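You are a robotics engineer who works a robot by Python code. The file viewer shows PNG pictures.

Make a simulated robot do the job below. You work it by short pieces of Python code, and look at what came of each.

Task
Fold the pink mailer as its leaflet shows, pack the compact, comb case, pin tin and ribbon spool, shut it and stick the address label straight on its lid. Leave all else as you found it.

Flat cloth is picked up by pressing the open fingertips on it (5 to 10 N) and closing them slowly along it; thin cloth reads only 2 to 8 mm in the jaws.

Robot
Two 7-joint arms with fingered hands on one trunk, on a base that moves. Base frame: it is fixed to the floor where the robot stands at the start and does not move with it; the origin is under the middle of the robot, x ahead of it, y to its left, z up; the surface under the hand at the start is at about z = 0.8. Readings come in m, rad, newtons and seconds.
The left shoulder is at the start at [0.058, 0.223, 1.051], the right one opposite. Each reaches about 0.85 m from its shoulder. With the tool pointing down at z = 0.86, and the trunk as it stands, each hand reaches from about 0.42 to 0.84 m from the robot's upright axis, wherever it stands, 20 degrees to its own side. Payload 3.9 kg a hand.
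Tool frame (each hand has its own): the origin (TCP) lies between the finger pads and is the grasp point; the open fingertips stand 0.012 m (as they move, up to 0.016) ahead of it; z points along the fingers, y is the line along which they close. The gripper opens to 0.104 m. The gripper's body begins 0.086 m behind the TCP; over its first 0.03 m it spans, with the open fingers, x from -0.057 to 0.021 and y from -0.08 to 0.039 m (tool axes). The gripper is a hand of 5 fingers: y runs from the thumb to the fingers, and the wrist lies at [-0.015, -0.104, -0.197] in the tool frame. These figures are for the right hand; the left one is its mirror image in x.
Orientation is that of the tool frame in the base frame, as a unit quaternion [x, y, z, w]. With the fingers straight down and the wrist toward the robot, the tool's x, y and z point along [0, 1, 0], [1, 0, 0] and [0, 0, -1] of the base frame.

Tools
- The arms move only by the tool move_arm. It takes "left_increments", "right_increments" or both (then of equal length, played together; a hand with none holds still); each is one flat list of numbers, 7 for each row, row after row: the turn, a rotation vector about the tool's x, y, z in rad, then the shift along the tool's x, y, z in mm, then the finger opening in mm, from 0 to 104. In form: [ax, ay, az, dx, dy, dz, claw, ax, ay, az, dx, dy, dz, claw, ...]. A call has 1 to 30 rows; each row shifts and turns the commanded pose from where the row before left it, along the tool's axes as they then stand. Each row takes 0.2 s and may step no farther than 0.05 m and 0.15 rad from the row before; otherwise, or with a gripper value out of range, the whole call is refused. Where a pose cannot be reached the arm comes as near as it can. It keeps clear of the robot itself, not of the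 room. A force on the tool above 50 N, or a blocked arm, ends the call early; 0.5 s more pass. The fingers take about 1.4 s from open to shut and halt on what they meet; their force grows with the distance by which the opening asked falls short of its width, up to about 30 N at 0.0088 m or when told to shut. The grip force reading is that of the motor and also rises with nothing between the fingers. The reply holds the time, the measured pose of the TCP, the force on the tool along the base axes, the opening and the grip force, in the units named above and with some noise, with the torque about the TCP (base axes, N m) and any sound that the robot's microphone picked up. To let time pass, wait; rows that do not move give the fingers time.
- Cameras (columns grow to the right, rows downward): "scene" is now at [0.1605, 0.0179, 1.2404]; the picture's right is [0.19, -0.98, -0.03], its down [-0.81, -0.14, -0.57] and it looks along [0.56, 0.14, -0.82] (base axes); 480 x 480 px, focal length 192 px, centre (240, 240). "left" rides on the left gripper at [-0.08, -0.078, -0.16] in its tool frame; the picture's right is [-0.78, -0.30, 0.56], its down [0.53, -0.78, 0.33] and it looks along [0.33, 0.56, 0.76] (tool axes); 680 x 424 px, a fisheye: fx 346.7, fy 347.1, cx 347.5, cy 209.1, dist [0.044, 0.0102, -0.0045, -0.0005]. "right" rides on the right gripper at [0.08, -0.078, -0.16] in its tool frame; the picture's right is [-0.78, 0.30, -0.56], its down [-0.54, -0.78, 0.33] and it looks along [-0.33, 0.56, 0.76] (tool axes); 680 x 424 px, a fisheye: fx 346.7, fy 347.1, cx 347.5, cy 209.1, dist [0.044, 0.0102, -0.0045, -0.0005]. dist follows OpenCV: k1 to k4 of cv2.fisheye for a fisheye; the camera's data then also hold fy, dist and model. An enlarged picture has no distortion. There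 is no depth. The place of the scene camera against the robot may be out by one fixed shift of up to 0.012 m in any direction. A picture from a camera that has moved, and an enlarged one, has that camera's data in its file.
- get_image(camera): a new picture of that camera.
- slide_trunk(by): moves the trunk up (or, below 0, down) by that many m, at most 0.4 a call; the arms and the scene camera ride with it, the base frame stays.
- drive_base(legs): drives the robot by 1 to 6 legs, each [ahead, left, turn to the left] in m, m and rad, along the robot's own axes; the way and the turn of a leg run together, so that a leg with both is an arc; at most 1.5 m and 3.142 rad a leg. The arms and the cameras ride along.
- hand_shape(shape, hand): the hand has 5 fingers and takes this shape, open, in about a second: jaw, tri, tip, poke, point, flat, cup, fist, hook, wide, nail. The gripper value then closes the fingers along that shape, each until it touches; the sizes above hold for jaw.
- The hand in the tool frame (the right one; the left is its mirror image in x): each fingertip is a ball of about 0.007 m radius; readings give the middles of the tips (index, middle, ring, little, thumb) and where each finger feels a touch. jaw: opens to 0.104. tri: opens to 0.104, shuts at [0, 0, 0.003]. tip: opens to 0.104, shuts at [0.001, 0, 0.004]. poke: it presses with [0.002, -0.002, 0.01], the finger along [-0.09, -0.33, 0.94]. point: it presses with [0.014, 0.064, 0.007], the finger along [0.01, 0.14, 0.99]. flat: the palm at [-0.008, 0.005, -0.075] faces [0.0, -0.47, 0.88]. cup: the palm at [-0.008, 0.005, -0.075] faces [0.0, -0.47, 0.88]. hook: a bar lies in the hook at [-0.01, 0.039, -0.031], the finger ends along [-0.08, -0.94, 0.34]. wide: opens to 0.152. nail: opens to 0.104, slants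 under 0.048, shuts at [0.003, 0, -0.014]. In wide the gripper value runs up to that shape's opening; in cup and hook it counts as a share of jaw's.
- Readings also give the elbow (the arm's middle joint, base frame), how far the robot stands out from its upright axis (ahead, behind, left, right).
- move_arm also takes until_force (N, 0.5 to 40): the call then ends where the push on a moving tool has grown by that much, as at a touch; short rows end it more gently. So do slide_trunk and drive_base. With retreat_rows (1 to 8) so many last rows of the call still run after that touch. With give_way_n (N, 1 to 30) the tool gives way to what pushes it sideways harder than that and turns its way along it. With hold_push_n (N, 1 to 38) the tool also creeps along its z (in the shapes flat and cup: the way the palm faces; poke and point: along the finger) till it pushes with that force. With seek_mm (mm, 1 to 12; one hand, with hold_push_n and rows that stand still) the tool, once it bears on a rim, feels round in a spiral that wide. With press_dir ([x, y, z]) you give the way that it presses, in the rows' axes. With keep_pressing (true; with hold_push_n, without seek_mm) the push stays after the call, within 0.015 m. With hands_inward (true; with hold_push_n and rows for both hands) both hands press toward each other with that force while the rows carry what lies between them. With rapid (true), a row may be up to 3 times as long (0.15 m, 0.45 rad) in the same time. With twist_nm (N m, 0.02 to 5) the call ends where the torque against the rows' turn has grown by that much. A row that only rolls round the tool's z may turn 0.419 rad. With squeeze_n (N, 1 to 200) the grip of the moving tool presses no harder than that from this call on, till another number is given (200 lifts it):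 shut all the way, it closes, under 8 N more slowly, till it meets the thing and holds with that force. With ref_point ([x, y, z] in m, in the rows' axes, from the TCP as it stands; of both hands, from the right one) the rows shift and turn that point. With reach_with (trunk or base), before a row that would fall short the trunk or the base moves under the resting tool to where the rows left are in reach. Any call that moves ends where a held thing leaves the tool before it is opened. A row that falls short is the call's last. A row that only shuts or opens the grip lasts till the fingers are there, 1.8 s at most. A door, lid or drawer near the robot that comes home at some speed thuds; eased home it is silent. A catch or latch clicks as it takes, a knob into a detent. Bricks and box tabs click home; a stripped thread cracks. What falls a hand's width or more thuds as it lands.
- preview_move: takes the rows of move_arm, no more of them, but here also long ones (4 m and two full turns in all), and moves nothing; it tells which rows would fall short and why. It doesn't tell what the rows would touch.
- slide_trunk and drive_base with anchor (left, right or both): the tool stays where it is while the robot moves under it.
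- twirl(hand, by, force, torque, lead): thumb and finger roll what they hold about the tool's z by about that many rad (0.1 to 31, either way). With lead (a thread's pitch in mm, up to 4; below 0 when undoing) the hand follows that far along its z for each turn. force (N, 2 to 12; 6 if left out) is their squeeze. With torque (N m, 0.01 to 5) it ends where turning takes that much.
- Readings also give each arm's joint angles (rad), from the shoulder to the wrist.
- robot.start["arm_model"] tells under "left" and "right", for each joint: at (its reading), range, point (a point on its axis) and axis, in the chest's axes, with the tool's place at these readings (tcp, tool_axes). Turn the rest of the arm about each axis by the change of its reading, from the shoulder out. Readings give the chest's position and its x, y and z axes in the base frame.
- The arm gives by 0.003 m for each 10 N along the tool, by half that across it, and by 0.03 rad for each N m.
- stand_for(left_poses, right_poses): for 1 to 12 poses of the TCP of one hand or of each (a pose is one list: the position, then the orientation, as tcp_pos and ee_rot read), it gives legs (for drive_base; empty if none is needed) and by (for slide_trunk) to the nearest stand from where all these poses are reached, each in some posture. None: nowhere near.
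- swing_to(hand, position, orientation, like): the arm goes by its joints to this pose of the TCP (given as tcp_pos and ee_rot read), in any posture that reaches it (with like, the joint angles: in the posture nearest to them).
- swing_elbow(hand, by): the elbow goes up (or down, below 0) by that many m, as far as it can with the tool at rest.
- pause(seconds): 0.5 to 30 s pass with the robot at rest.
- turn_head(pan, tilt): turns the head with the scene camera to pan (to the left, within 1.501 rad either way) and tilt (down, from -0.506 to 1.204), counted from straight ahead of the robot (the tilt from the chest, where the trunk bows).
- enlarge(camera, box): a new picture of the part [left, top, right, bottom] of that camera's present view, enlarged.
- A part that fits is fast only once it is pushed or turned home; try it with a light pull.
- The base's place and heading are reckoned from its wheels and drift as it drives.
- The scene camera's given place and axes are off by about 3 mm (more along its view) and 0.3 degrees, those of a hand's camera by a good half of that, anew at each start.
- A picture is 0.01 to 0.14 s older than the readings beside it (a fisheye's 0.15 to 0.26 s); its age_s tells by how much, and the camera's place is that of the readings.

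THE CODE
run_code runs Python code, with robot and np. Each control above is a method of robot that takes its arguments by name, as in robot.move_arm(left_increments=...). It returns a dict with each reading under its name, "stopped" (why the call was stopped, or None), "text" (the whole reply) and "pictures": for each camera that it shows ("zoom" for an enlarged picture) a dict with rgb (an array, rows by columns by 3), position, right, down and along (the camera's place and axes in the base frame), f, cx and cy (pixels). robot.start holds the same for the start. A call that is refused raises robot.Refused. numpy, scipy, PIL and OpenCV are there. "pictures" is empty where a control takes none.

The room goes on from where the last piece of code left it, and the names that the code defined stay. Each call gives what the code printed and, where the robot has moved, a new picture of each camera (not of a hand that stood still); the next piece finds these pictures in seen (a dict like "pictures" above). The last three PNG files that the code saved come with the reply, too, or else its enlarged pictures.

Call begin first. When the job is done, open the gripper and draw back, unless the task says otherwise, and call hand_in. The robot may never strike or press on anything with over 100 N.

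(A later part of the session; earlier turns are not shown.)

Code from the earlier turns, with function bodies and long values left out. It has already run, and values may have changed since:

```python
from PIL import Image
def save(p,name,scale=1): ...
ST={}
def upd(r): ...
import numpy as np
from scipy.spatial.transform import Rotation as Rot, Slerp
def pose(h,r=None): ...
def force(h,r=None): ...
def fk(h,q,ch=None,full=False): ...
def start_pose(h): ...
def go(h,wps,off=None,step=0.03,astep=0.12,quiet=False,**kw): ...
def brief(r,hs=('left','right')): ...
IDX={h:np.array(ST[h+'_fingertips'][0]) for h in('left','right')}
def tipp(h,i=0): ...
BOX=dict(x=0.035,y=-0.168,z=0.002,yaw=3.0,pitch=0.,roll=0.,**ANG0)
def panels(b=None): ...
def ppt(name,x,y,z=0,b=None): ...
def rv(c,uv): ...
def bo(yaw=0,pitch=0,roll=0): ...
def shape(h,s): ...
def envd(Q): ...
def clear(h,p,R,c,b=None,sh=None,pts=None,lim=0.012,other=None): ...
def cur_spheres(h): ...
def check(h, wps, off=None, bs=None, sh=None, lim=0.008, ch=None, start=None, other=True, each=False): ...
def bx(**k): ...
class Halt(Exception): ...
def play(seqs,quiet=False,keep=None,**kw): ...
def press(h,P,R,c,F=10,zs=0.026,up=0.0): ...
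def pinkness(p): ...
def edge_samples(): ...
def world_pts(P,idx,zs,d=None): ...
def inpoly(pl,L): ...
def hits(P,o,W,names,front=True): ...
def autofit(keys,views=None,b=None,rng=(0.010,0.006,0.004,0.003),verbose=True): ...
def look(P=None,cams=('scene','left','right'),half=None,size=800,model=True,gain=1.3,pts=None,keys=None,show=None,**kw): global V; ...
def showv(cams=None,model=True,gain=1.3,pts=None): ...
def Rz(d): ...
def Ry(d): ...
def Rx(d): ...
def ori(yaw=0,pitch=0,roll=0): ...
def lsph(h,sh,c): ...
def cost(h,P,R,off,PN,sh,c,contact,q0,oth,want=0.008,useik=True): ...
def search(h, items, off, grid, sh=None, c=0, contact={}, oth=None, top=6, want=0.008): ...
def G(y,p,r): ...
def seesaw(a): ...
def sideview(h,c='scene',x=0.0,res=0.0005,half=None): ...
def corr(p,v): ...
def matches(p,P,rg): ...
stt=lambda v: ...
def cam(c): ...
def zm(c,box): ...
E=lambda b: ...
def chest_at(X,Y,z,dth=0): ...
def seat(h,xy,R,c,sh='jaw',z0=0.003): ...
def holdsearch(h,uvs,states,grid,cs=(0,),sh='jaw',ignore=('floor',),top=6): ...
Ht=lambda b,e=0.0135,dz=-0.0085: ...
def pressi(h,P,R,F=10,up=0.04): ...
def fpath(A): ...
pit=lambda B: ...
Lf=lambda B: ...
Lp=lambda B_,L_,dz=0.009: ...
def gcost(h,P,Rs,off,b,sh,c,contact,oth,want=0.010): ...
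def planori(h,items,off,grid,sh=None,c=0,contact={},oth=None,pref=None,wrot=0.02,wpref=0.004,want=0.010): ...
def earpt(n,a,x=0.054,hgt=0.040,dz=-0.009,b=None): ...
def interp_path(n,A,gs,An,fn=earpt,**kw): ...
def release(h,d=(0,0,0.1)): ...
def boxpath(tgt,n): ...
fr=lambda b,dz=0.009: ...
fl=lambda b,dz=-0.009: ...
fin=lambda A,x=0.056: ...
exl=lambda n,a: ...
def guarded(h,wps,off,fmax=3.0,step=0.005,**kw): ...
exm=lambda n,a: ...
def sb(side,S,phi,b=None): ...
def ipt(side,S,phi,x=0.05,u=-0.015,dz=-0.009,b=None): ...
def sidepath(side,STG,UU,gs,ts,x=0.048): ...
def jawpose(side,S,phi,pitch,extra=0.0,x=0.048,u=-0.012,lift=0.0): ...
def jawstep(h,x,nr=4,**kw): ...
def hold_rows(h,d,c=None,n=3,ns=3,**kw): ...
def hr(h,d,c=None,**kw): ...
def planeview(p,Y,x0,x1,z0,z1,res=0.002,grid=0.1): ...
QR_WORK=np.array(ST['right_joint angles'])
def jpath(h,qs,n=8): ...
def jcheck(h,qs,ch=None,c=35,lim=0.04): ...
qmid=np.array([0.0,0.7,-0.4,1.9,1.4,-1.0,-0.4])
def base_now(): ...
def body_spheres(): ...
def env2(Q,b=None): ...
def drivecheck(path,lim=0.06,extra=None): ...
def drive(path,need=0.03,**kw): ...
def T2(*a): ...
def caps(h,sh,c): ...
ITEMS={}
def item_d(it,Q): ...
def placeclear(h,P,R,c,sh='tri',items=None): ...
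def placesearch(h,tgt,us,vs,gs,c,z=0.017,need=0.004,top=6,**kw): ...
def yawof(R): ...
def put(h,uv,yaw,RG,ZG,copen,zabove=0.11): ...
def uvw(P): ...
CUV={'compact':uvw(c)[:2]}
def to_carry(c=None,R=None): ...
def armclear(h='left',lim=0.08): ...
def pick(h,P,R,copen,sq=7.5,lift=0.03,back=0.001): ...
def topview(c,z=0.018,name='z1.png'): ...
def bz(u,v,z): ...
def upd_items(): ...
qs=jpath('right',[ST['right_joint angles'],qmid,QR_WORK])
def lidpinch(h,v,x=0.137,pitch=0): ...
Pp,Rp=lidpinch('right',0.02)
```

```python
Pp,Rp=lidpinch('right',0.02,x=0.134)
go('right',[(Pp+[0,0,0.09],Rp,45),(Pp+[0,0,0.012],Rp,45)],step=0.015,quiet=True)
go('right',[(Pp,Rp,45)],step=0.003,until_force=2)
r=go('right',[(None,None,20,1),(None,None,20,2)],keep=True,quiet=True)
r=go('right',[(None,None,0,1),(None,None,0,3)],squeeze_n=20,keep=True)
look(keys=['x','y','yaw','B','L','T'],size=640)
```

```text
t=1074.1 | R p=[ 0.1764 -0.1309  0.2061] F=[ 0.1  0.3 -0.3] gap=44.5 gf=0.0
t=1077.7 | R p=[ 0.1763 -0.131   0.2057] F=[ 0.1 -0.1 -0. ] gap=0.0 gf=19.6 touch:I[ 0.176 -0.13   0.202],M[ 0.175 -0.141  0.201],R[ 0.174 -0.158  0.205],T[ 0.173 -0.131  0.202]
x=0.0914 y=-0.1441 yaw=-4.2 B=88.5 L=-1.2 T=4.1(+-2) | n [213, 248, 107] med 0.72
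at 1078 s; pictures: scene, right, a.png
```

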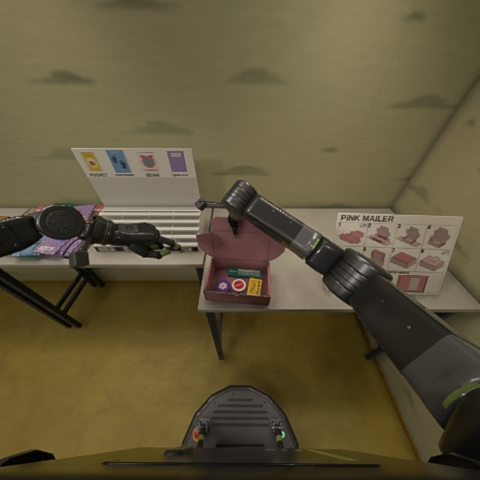

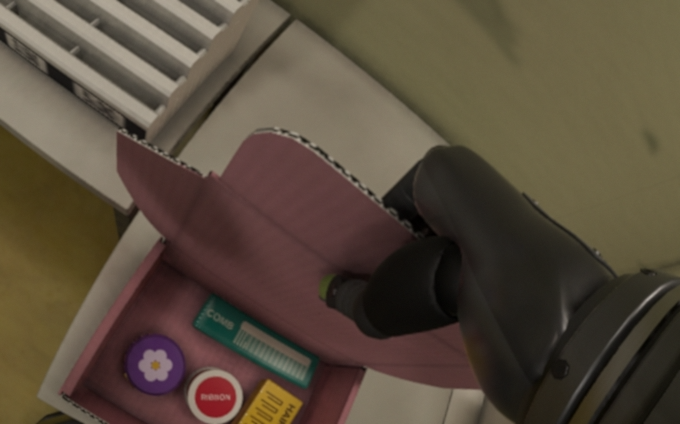

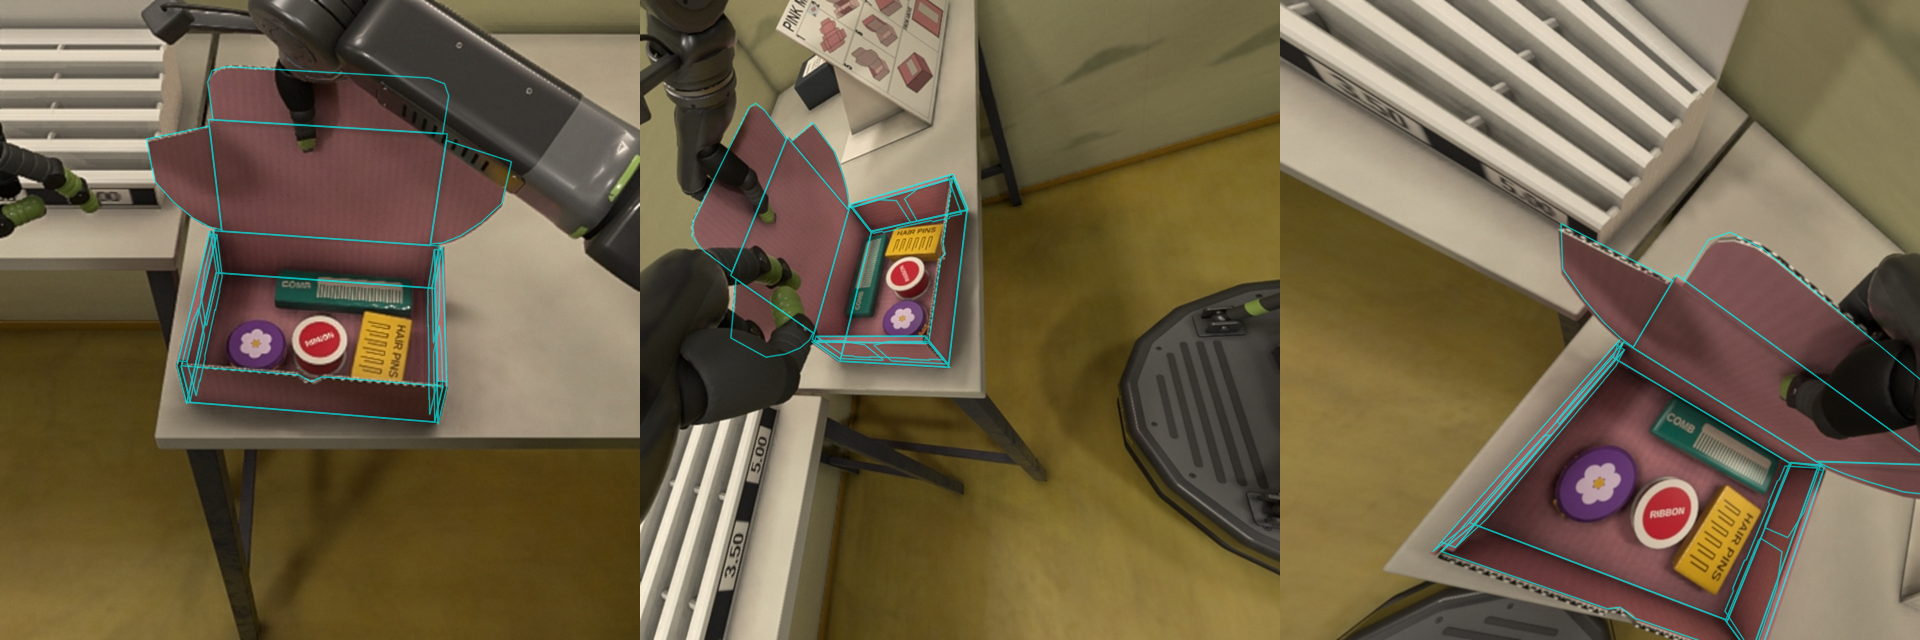

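```python
hr('right',[0,0,-0.0025])
look(keys=['x','y','yaw','L'],size=640,show=())
oth=cur_spheres('right')
def dpt(side,D,w=0.044,x=0.106,dz=-0.009): return ppt('D'+side,w,-x if side=='L' else x,dz,bx(**{'D'+side:D}))
DS=[0,20,45,70,90,110,125,138]
items=[(dpt('L',D),bx(DL=D)) for D in DS]
gD=planori('left',items,IDX['left'],G(range(-110,-9,10),range(0,71,10),range(-30,31,10)),contact={'DL':'I'},oth=oth,pref=(-60,25,0))
def dpath(side,DS,gD,Ds,**kw):
    sl=Slerp(DS,Rot.from_matrix([bo(*g) for g in gD])); return [(dpt(side,D,**kw),sl(np.clip(D,DS[0],DS[-1])).as_matrix()) for D in Ds]
wp=dpath('L',DS,gD,[-8]+DS)
check('left',[(wp[0][0]+[-0.05,0.08,0.06],wp[0][1]),(wp[0][0]+[0.0,0.05,0.03],wp[0][1])]+wp,IDX['left'],bs=[BOX]*3+[bx(DL=D) for D in DS],lim=0.012)
```

```text
t=1079.0 | R p=[ 0.1755 -0.1307  0.2048] F=[ 0.2 -1.   2.4] gap=0.0 gf=19.7 touch:I[ 0.175 -0.127  0.202],M[ 0.174 -0.141  0.2  ],R[ 0.174 -0.157  0.205],T[ 0.171 -0.131  0.202]
x=0.0914 y=-0.1427 yaw=-4.6 L=-1.0 | n [212, 247, 108] med 0.77
[((-70, 20, -10), 1), ((-60, 20, -10), 0), ((-60, 20, 0), 0), ((-60, 20, 0), 0), ((-60, 20, 0), 0), ((-60, 20, 0), 0), ((-60, 20, 0), 0), ((-60, 20, 0), 0)]
0 ok m0.49 
1 REACH 0.006 m0.09 
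2 ok m0.09 DL:I=5 DL:T=7
3 ok m0.38 DL:I=-1 DL:T=9
4 ok m0.74 DL:I=0 DL:T=10
5 ok m0.87 DL:I=0
6 ok m0.89 DL:I=0
7 ok m0.91 DL:I=0
8 ok m0.93 DL:I=0
9 ok m0.94 DL:I=0
10 ok m0.95 DL:I=0
at 1079 s; pictures: scene, a.png
```

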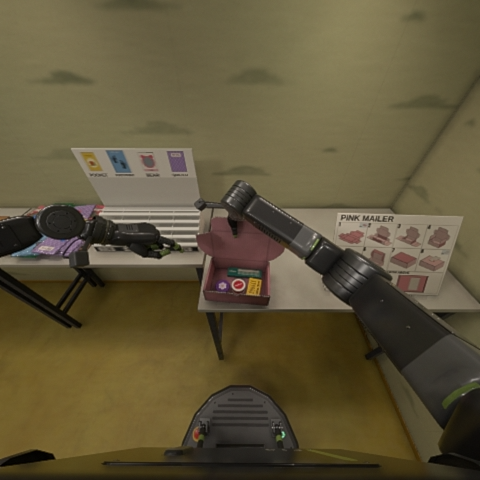

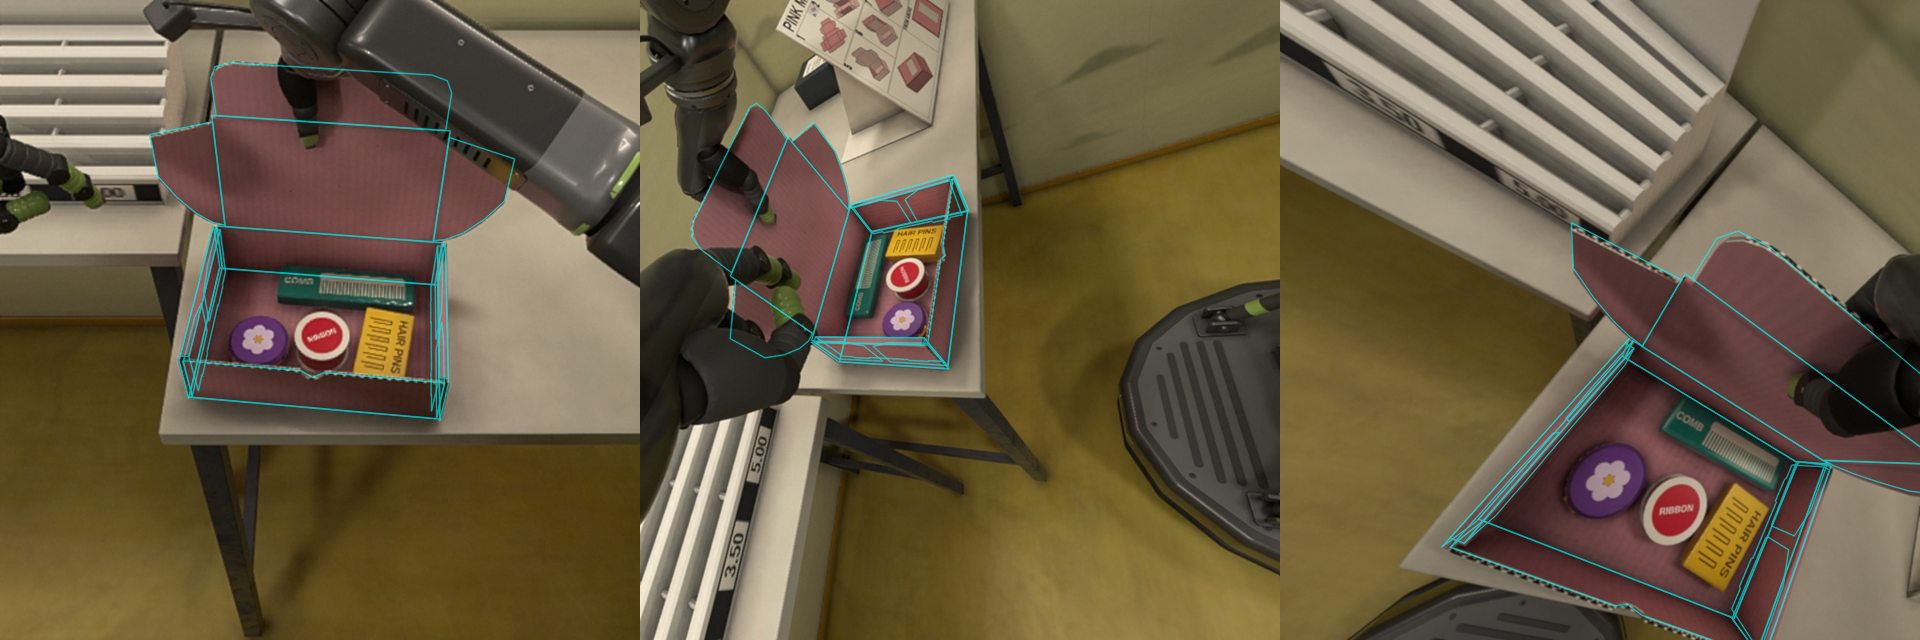

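```python
for g in [(-60,10,-10),(-55,5,-10),(-50,0,-10),(-55,10,-20),(-60,15,0),(-50,0,0)]:
    R=bo(*g); print(g)
    check('left',[(dpt('L',-8)+[0.0,0.01,0.04],R),(dpt('L',-8),R),(dpt('L',0),R)],IDX['left'],lim=0.012)
```

```text
(-60, 10, -10)
0 ok m0.67 
1 ok m0.69 DL:T=5 DL:I=5
2 ok m0.71 DL:I=-1 DL:T=8
(-55, 5, -10)
0 ok m0.66 
1 ok m0.74 DL:T=5 DL:I=6
2 ok m0.76 DL:I=-0 DL:T=8
(-50, 0, -10)
0 ok m0.65 
1 ok m0.77 DL:I=6 DL:T=6
2 ok m0.79 DL:I=0 DL:T=9
(-55, 10, -20)
0 ok m0.63 
1 ok m0.64 DL:T=5 DL:I=6
2 ok m0.65 DL:I=0 DL:T=8
(-60, 15, 0)
0 ok m0.65 
1 ok m0.84 DL:I=2 DL:T=4
2 ok m0.85 DL:I=-4 DL:T=9
(-50, 0, 0)
0 ok m0.64 
1 ok m0.90 DL:I=4 DL:T=6
2 ok m0.92 DL:I=-2 DL:T=10
at 1079 s; pictures: none, as the robot has not moved
```

```python
hr('right',[0,0,-0.0015])
gD=[(-55,5,-10),(-57,10,-5),(-60,15,0),(-60,20,0),(-60,20,0),(-60,20,0),(-60,20,0),(-60,20,0)]
wp=dpath('L',DS,gD,[-10,5,20,35,50,65,80,92])
go('left',[(wp[0][0]+[-0.06,0.04,0.07],wp[0][1]),(wp[0][0]+[0.004,0.01,0.05],wp[0][1])],IDX['left'],quiet=True)
guarded('left',wp,IDX['left'],fmax=6)
BOX['DL']=88
print(brief(ST,['left','right']) if False else (force('right'),uvw(tipp('left',0))))
look(keys=['x','y','yaw','L','DL'],size=640)
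```

```text
t=1080.7 | R p=[ 0.1758 -0.1287  0.2052] F=[-0.2 -1.8  5.3] gap=0.0 gf=20.4 touch:I[ 0.175 -0.121  0.201],M[ 0.174 -0.141  0.2  ],R[ 0.173 -0.156  0.205],L[ 0.173 -0.17   0.217],T[ 0.172 -0.127  0.202]
forces [0.6, 0.9, 1.9, 2.7, 3.0, 3.7, 3.7, 2.9]
(array([-1.4354, -1.8946,  4.7   ]), array([0.0368, 0.113 , 0.1759]))
x=0.0858 y=-0.1483 yaw=0.3 L=-2.9 DL=88.4 | n [229, 224, 113] med 0.79
at 1096 s; pictures: scene, left, a.png
```

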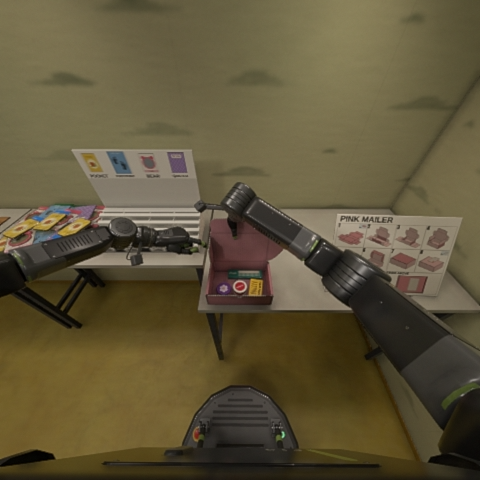

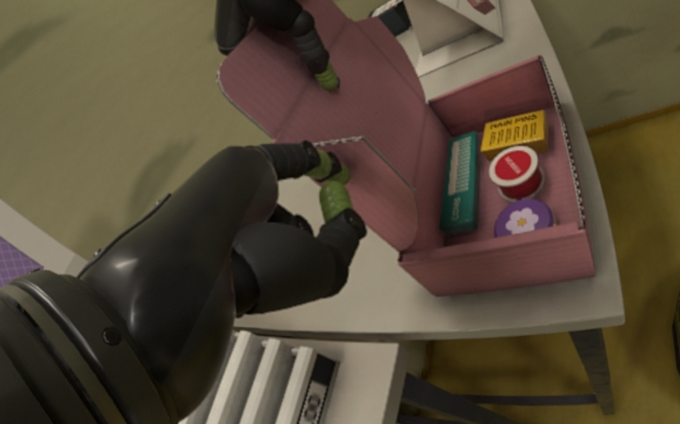

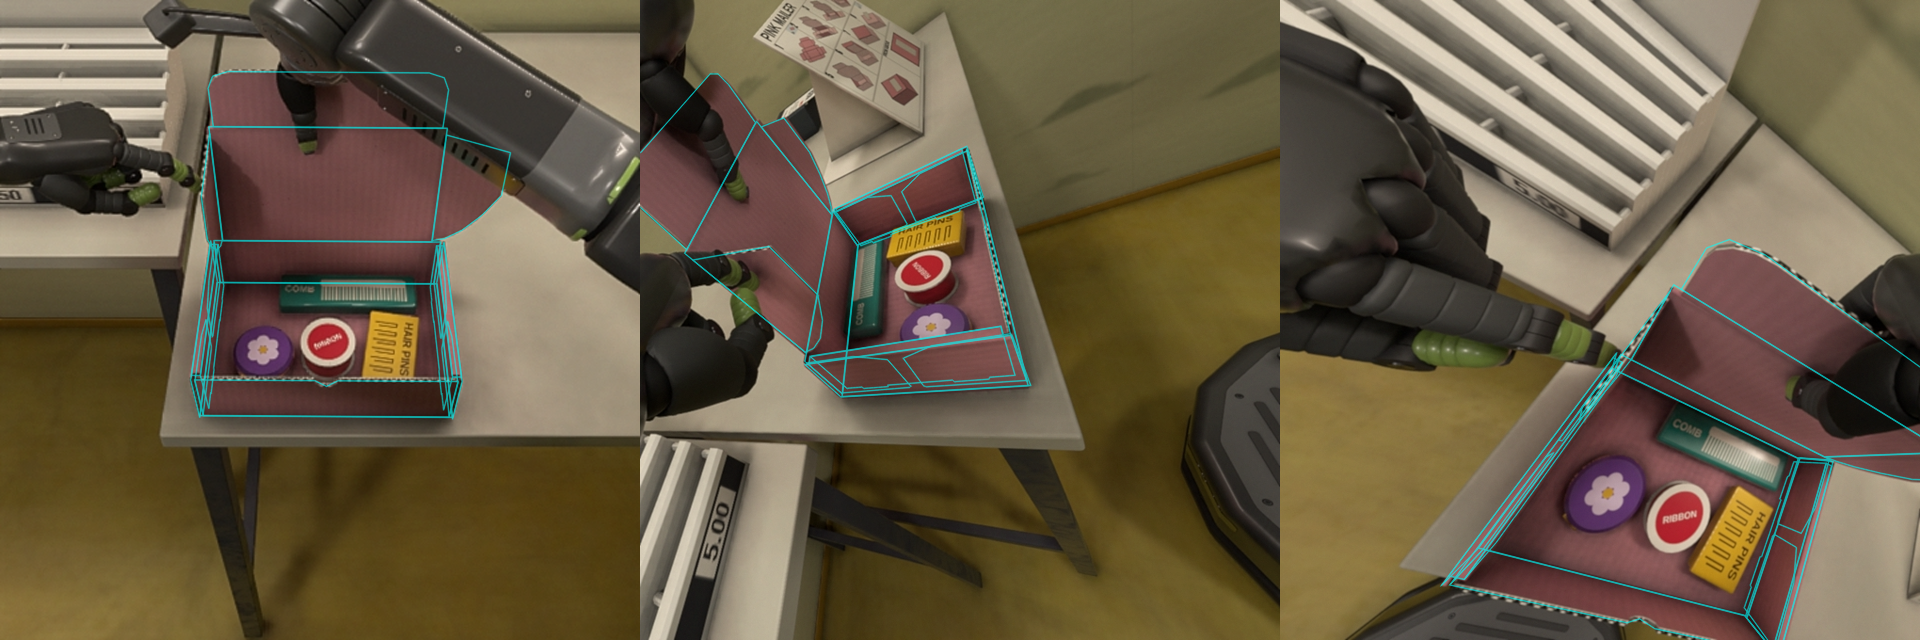

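```python
guarded('left',dpath('L',DS,gD,[98,108,117]),IDX['left'],fmax=7)
BOX['DL']=115
look(keys=['x','y','yaw','L','DL'],size=640)
guarded('left',dpath('L',DS,gD,[124,130]),IDX['left'],fmax=7)
BOX['DL']=128
look(keys=['x','y','yaw','L','DL'],size=640)
```

```text
forces [1.5, 1.9, 1.9]
x=0.0859 y=-0.1483 yaw=0.1 L=-3.2 DL=115.9 | n [243, 218, 110] med 0.74
forces [2.8, 2.2]
x=0.0856 y=-0.1465 yaw=-0.8 L=-3.2 DL=130.9 | n [223, 206, 128] med 0.70
at 1102 s; pictures: scene, left, a.png
```

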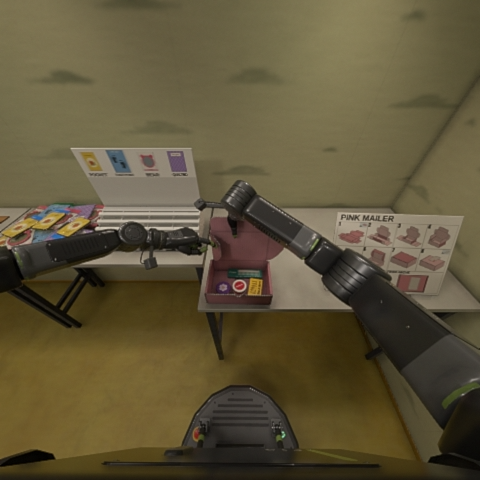

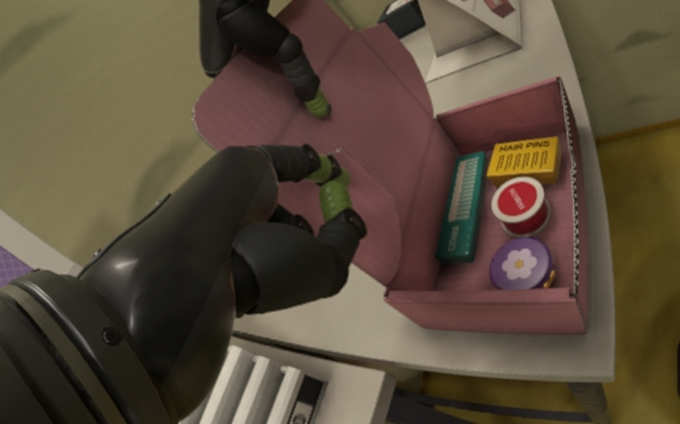

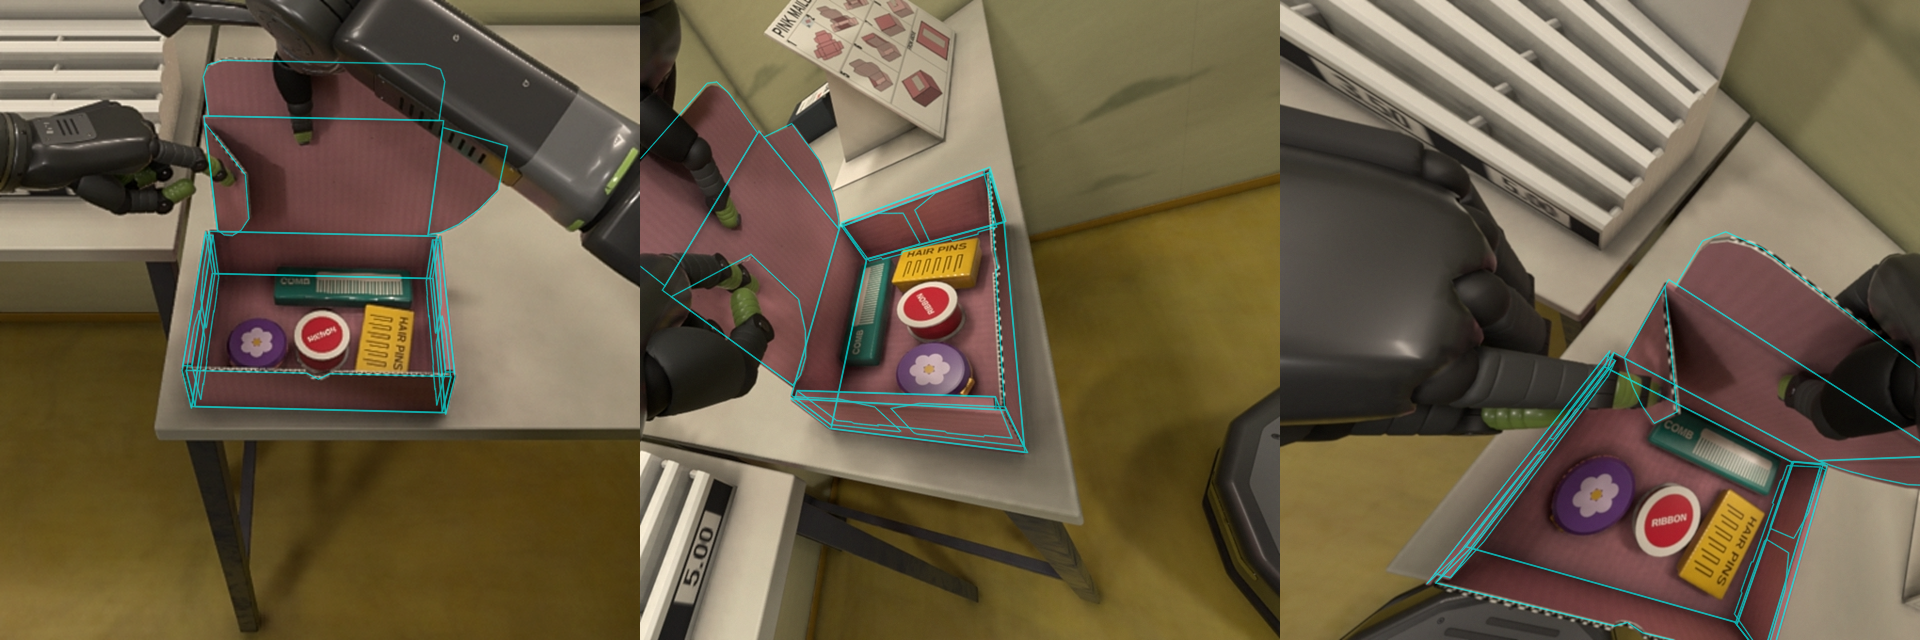

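```python
go('left',dpath('L',DS,gD,[120,108,96,84,70,58]),IDX['left'],step=0.006,quiet=True)
BOX['DL']=87
look(keys=['x','y','yaw','L','DL'],size=640)
print(uvw(tipp('left',0)))
```

```text
x=0.0834 y=-0.1417 yaw=-3.7 L=-4.1 DL=90.7 | n [206, 236, 95] med 0.85
[0.0504 0.1345 0.1788]
at 1104 s; pictures: scene, left, a.png
```

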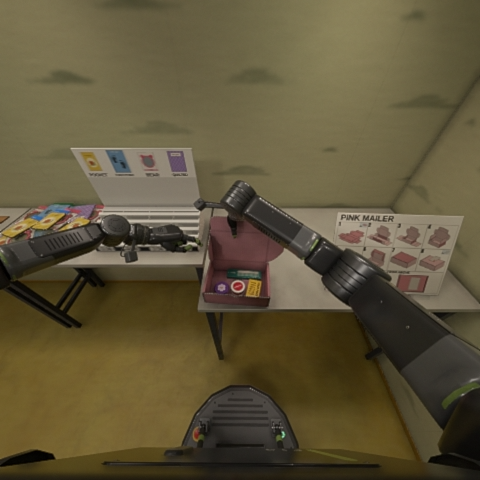

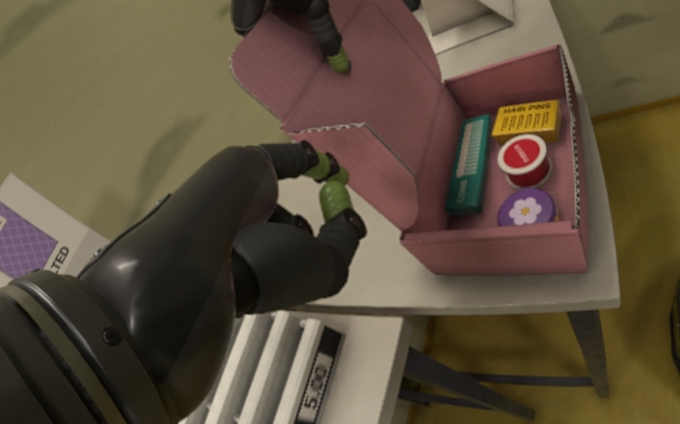

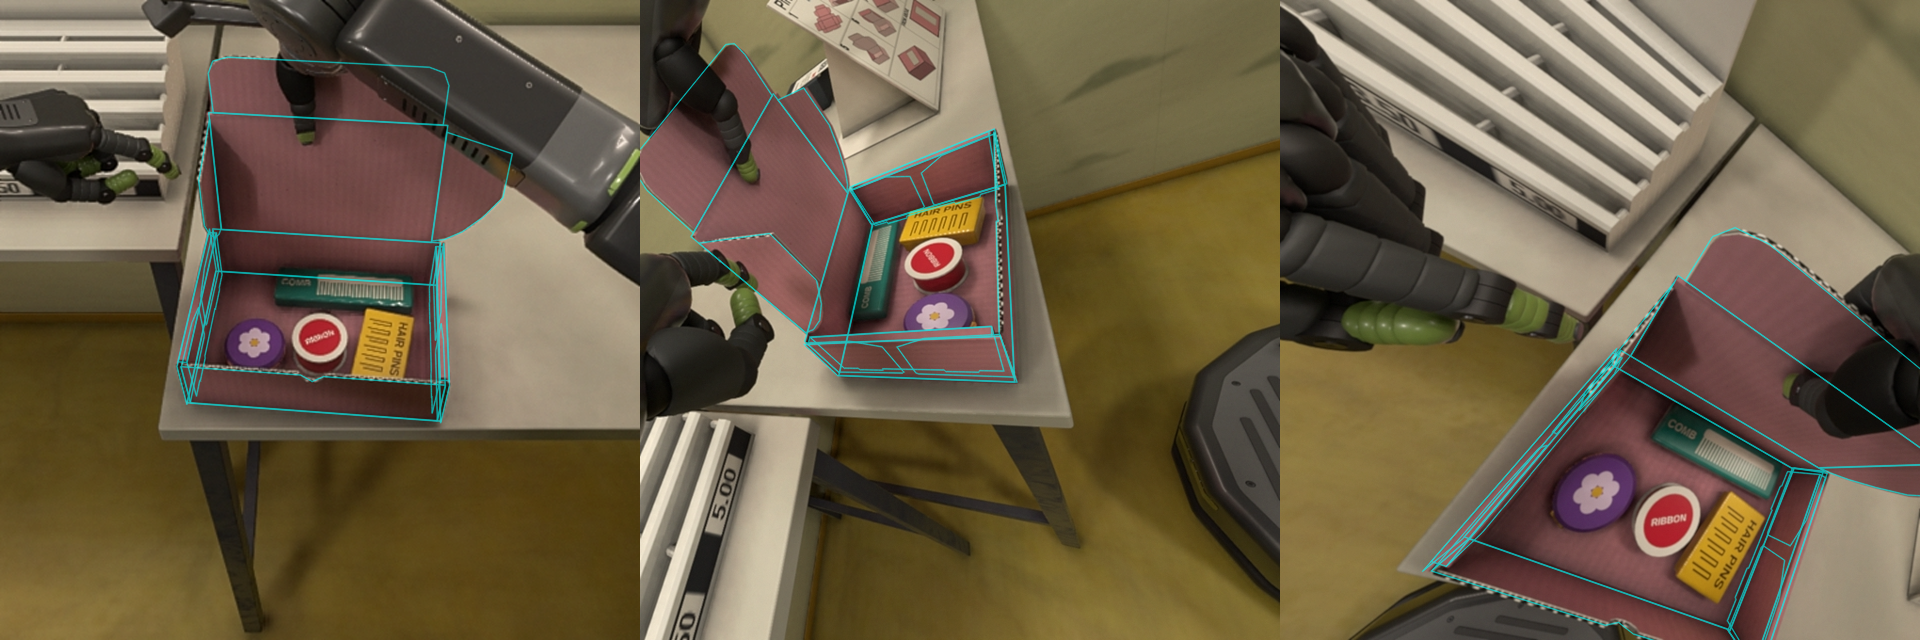

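```python
go('left',[(tipp('left',0)+[-0.03,0.05,0.03],bo(-60,15,0)),([-0.02,0.06,0.25],bo(-55,10,0))],IDX['left'],quiet=True)
hr('right',[0,0,0.004]); hr('right',[0,0,0],45,squeeze_n=200)
p,R=start_pose('right')
go('right',[(p+[0,0,0.10],R,45),(p+[-0.10,-0.10,0.11],bo(30,5,0),45),([-0.07,-0.27,0.18],bo(35,20,0),45)],quiet=True)
shape('right','point'); shape('left','jaw')
look(keys=['x','y','yaw','L','DL'],size=640)
```

```text
t=1108.0 | R p=[ 0.1753 -0.1302  0.205 ] F=[-0.3 -0.4 -0. ] gap=0.0 gf=19.3 touch:I[ 0.175 -0.123  0.201],M[ 0.173 -0.141  0.201],R[ 0.172 -0.157  0.206],L[ 0.171 -0.171  0.218],T[ 0.171 -0.128  0.203]
t=1110.8 | R p=[ 0.1754 -0.1301  0.2055] F=[ 0.1  0.1 -0.1] gap=42.5 gf=0.0
x=0.0888 y=-0.1365 yaw=-7.9 L=-1.7 DL=91.2 | n [242, 261, 224] med 0.70
at 1118 s; pictures: scene, right, left, a.png
```

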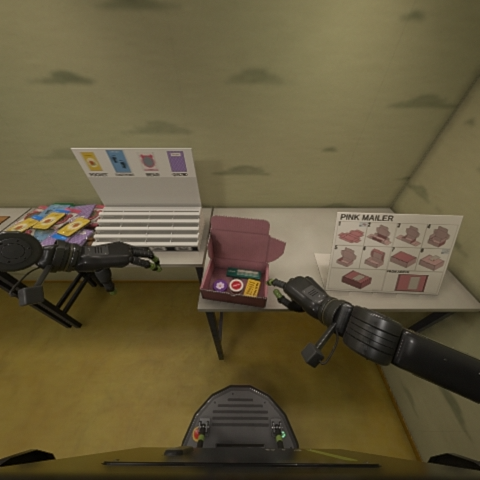

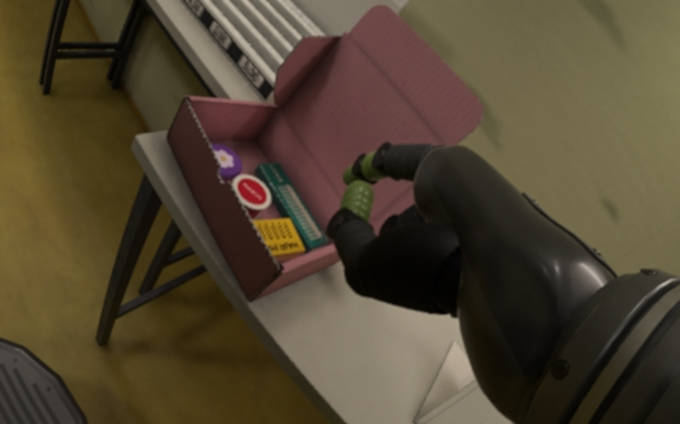

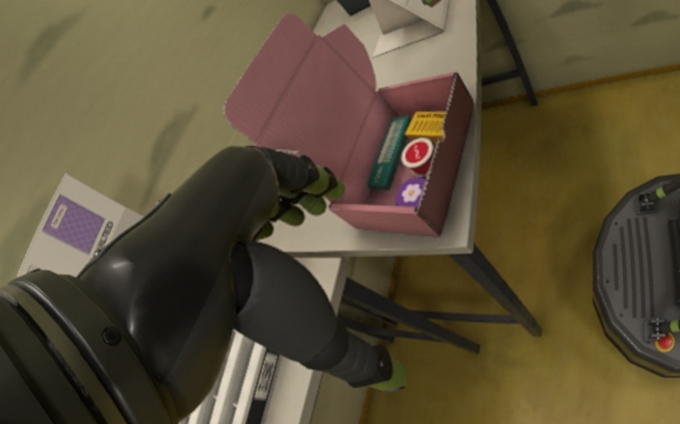

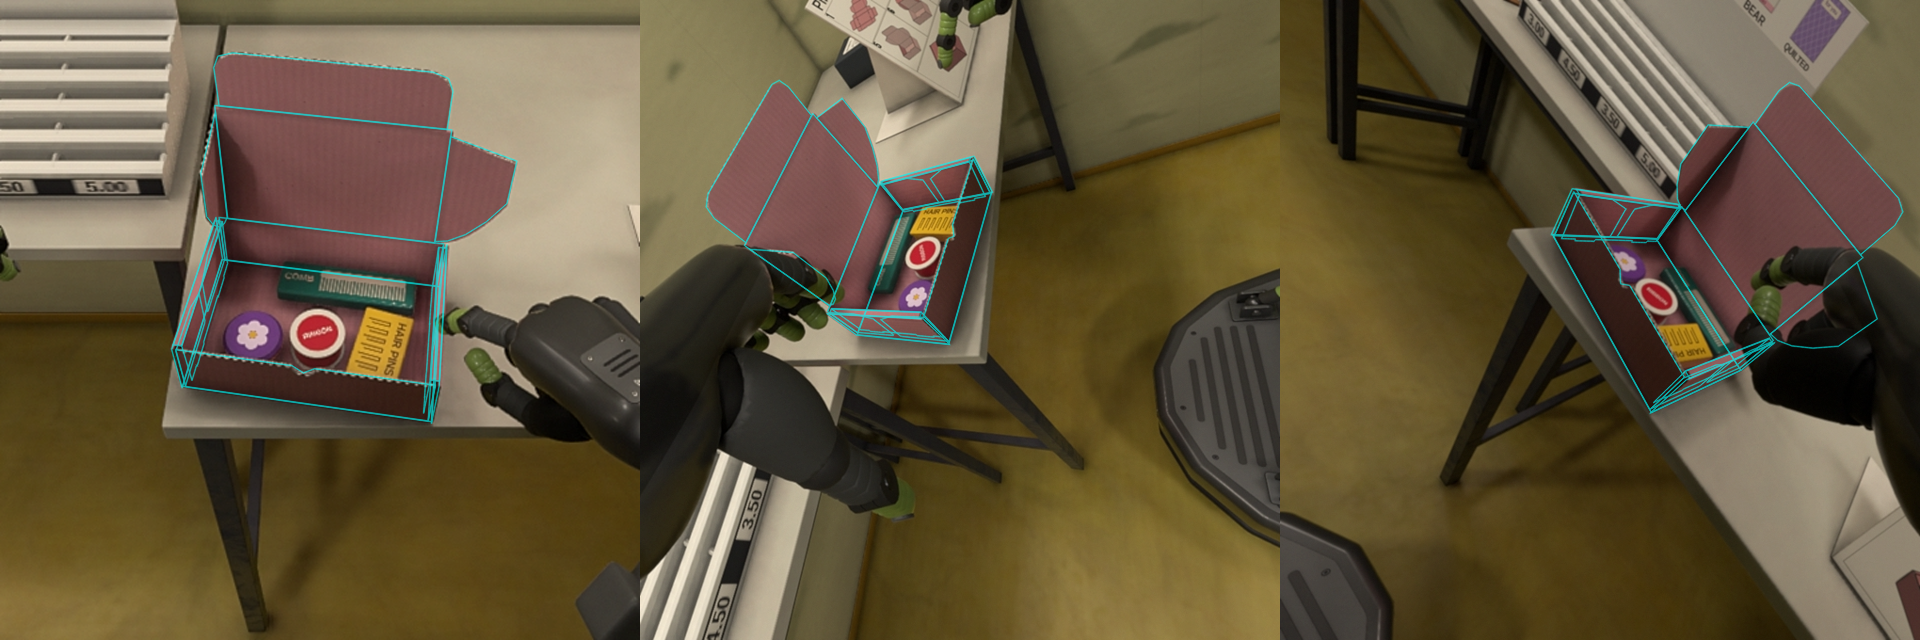

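```python
R=bo(25,25,0); off=IDX['right']
P0=bz(-0.10,-0.04,0.04); P1=bz(-0.0765-0.008+0.019,-0.04,0.04)
check('right',[(P0+[-0.02,0,0.06],R),(P0,R)],off)
go('right',[(P0+[-0.02,0,0.06],R),(P0,R)],off,quiet=True)
go('right',[(P1,R)],off,step=0.004,until_force=4)
go('right',[(P0+[-0.01,0,0],R),([-0.05,-0.33,0.18],bo(40,20,0))],off,quiet=True)
BOX.update(x=0.10,yaw=-2)
look(keys=['x','y','yaw','L','DL'],size=640)
```

```text
0 ok m0.04 
1 ok m0.37 
t=1124.7 | R p=[-0.0305 -0.1976  0.012 ] F=[-1.3 -0.2 -0.3] gap=0.0 gf=0.2 touch:I[ 0.028 -0.169  0.037]
x=0.1063 y=-0.1381 yaw=-3.9 L=-1.9 DL=91.1 | n [248, 268, 266] med 0.74
at 1128 s; pictures: scene, right, a.png
```

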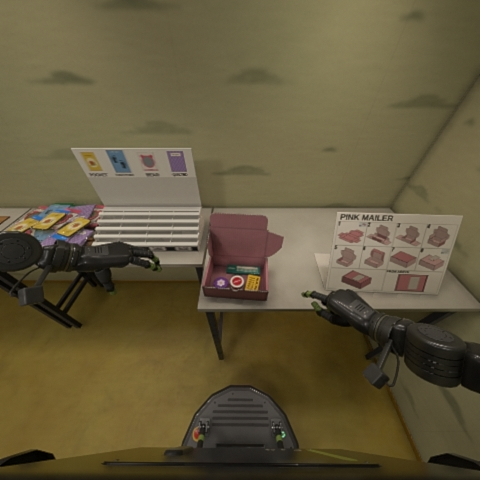

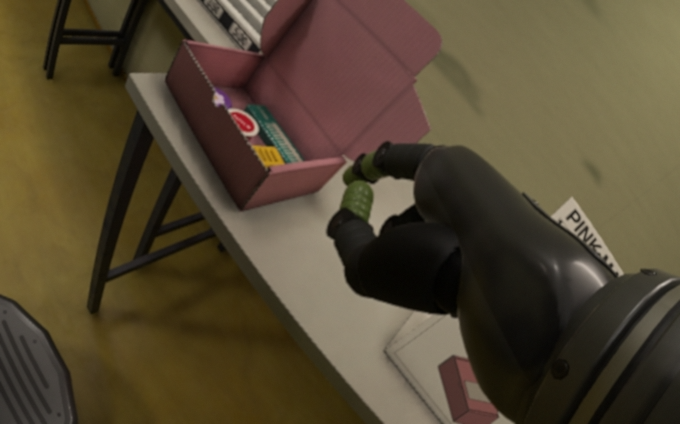

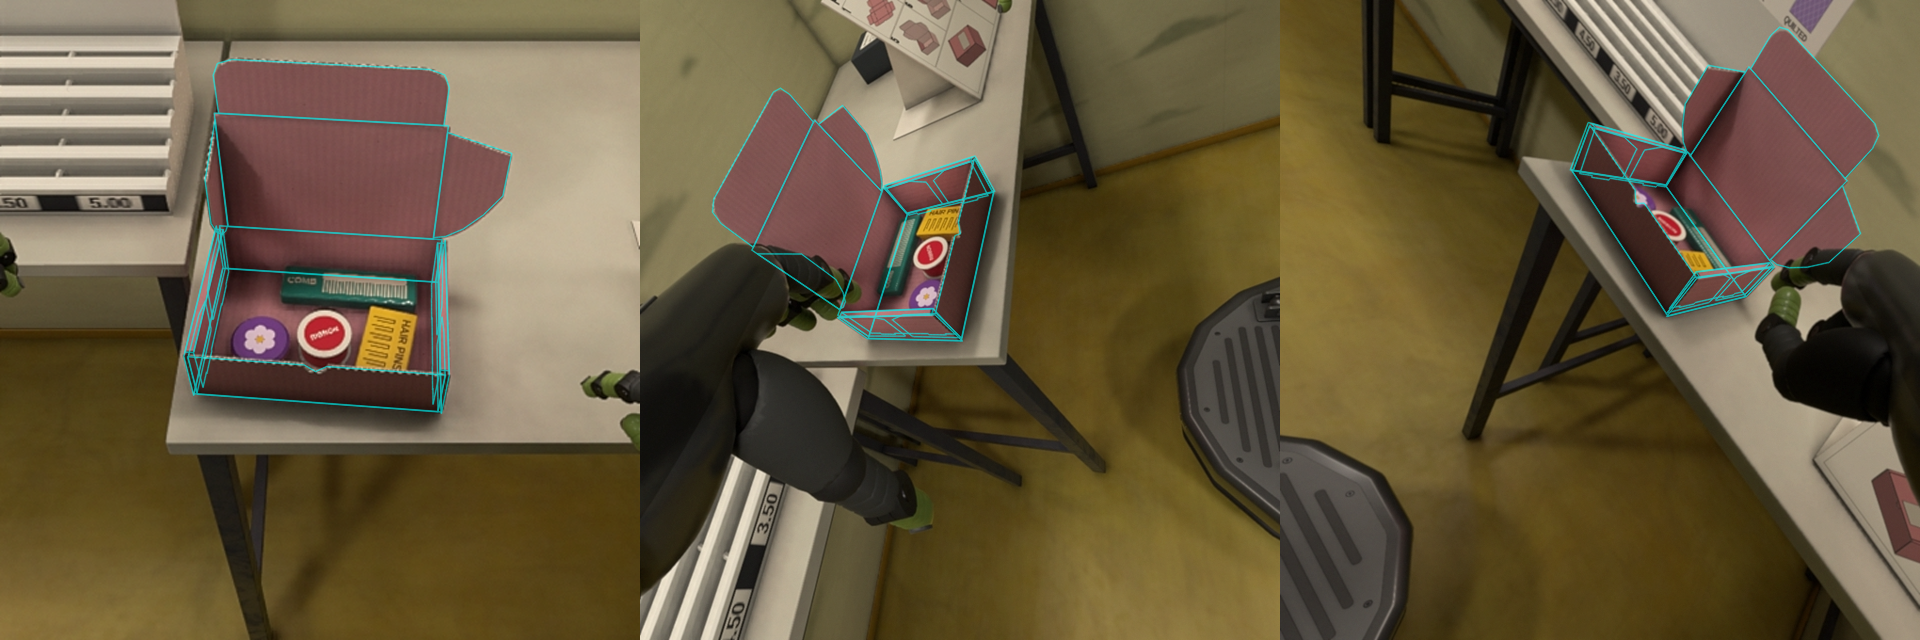

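```python
go('right',[([0.03,-0.36,0.25],bo(55,10,0))],IDX['right'],quiet=True)
drive([(-0.38,-0.14,0)])
look(keys=['x','y','yaw','L'],size=640)
Pp,Rp=lidpinch('left',-0.02,x=0.134)
wl=[(Pp+[-0.09,0.12,0.11],bo(-35,0,0),45),(Pp+[0,0,0.105],Rp,45)]
check('left',wl+[(Pp,Rp,45)],lim=0.012)
gR=[(-a,b,-c) for a,b,c in gD]
wp=dpath('R',DS,gR,[-10]+DS)
check('right',[(wp[0][0]+[-0.06,-0.04,0.07],wp[0][1]),(wp[0][0]+[0.004,-0.01,0.05],wp[0][1])]+wp,IDX['right'],bs=[BOX]*3+[bx(DR=D) for D in DS],lim=0.012)
armclear('right')
```

```text
0 (np.float64(-0.38), np.float64(-0.14), np.float64(0.0)) clear
base [-0.382 -0.136  0.111]  
x=0.1060 y=-0.1383 yaw=-4.2 L=-1.9 | n [250, 274, 260] med 0.73
0 ok m0.38 
1 ok m0.57 
2 ok m0.57 T:P=6
0 ok m0.54 
1 ok m0.81 
2 ok m0.85 DR:T=4 DR:I=7
3 ok m0.90 DR:I=-0 DR:T=8
4 ok m1.01 DR:I=-0 DR:T=9
5 ok m0.91 DR:I=0
6 ok m0.85 DR:I=0
7 ok m0.82 DR:I=0
8 ok m0.81 DR:I=0
9 ok m0.81 DR:I=0
10 ok m0.83 DR:I=0
elbow [-0.304 -0.673  0.409] [ 0.62  1.34 -0.69  2.06  1.64 -0.83 -0.37] {}
at 1134 s; pictures: scene, right, left, a.png
```

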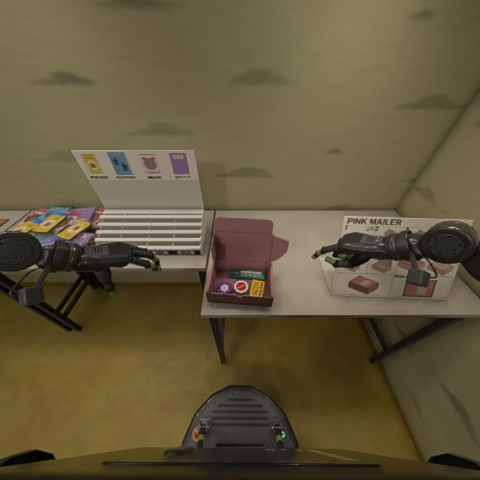

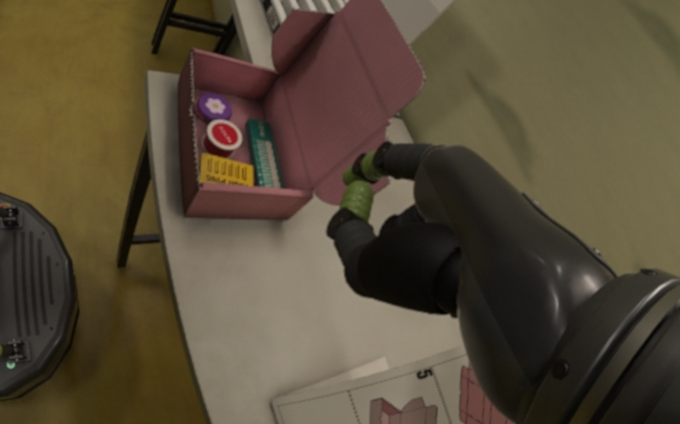

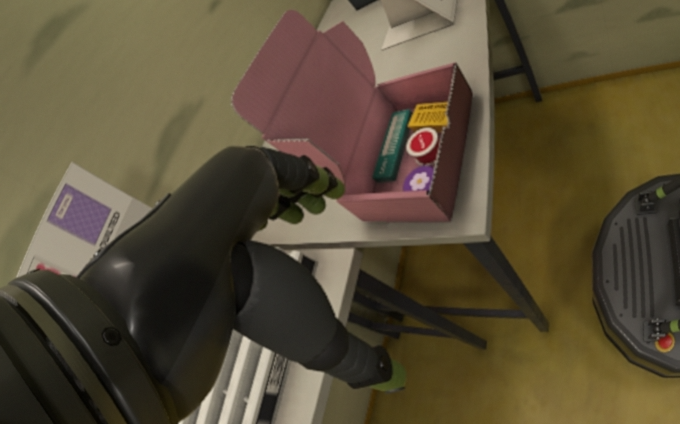

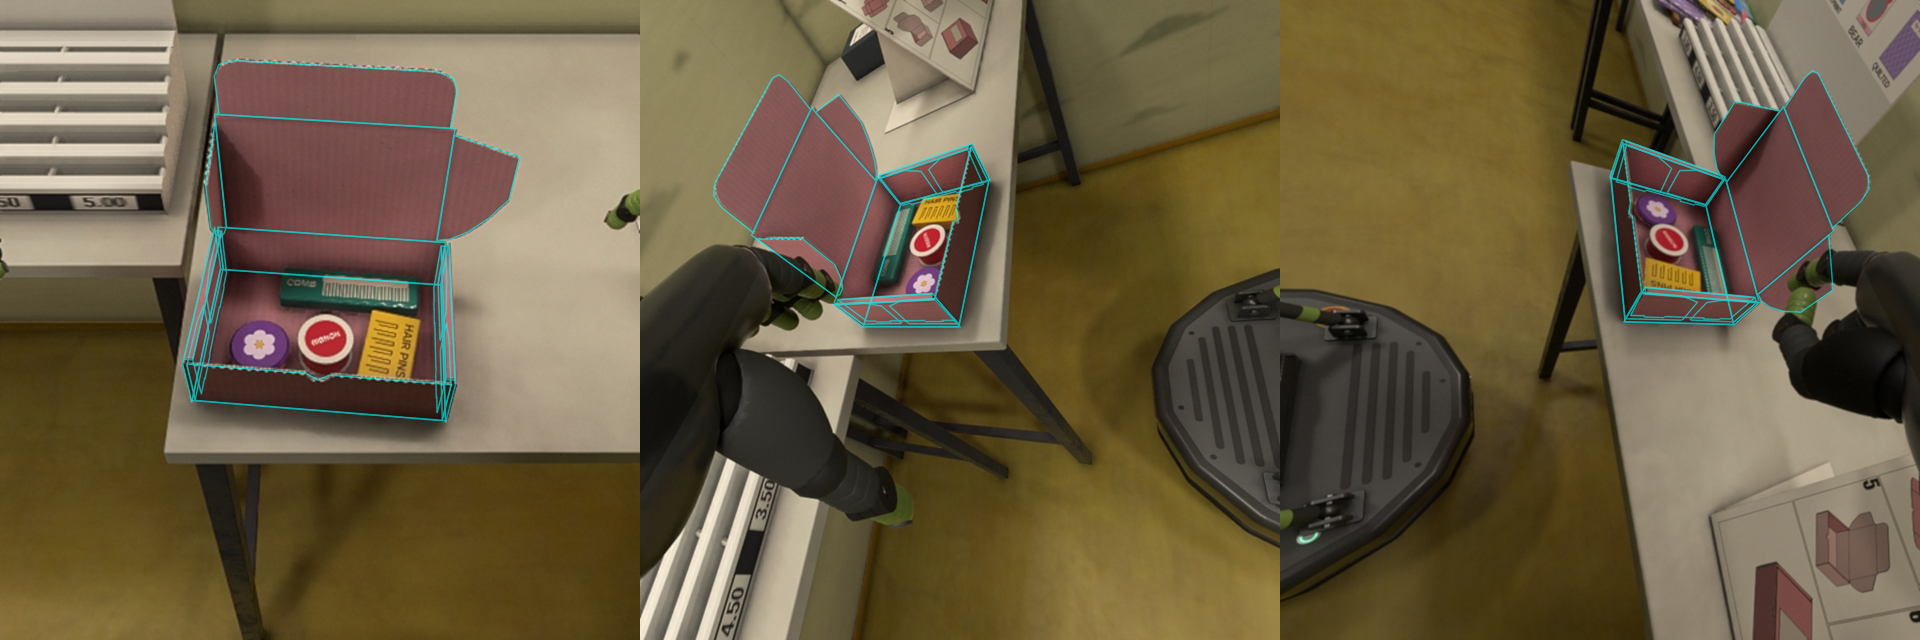

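```python
go('left',wl,quiet=True)
look(keys=['x','y','yaw','L','T'],size=640)
Pp,Rp=lidpinch('left',-0.02,x=0.134)
go('left',[(Pp+[0,0,0.09],Rp,45),(Pp+[0,0,0.012],Rp,45)],step=0.015,quiet=True)
go('left',[(Pp,Rp,45)],step=0.003,until_force=2)
go('left',[(None,None,20,1),(None,None,20,2)],keep=True,quiet=True)
go('left',[(None,None,0,1),(None,None,0,3)],squeeze_n=20,keep=True)
hr('left',[-0.005,0,0.0])
hr('left',[0,0,-0.0035])
look(keys=['x','y','yaw','L','T'],size=640)
```

```text
x=0.1061 y=-0.1373 yaw=-4.2 L=-1.9 T=3.8 | n [248, 127, 269] med 0.72
t=1142.9 | L p=[ 0.1884 -0.1646  0.2042] F=[-0.   0.2 -0.8] gap=45.4 gf=0.1
t=1146.6 | L p=[ 0.1885 -0.1642  0.2039] F=[0.3 0.3 0.1] gap=0.0 gf=19.7 touch:I[ 0.189 -0.171  0.2  ],M[ 0.189 -0.154  0.2  ],R[ 0.189 -0.137  0.203],L[ 0.19  -0.122  0.217],T[ 0.187 -0.164  0.202]
t=1147.9 | L p=[ 0.1834 -0.1648  0.2044] F=[0.2 0.2 0.1] gap=0.0 gf=20.4 touch:I[ 0.185 -0.171  0.2  ],M[ 0.184 -0.155  0.2  ],R[ 0.184 -0.138  0.204],T[ 0.181 -0.164  0.203]
t=1149.2 | L p=[ 0.1832 -0.1641  0.2036] F=[ 0.8 -0.9  3.6] gap=0.0 gf=20.3 touch:I[ 0.183 -0.172  0.2  ],M[ 0.184 -0.153  0.2  ],R[ 0.184 -0.137  0.204],T[ 0.181 -0.164  0.202]
x=0.1030 y=-0.1458 yaw=0.4 L=-0.2 T=3.5 | n [219, 117, 245] med 0.64
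at 1149 s; pictures: scene, left, a.png
```

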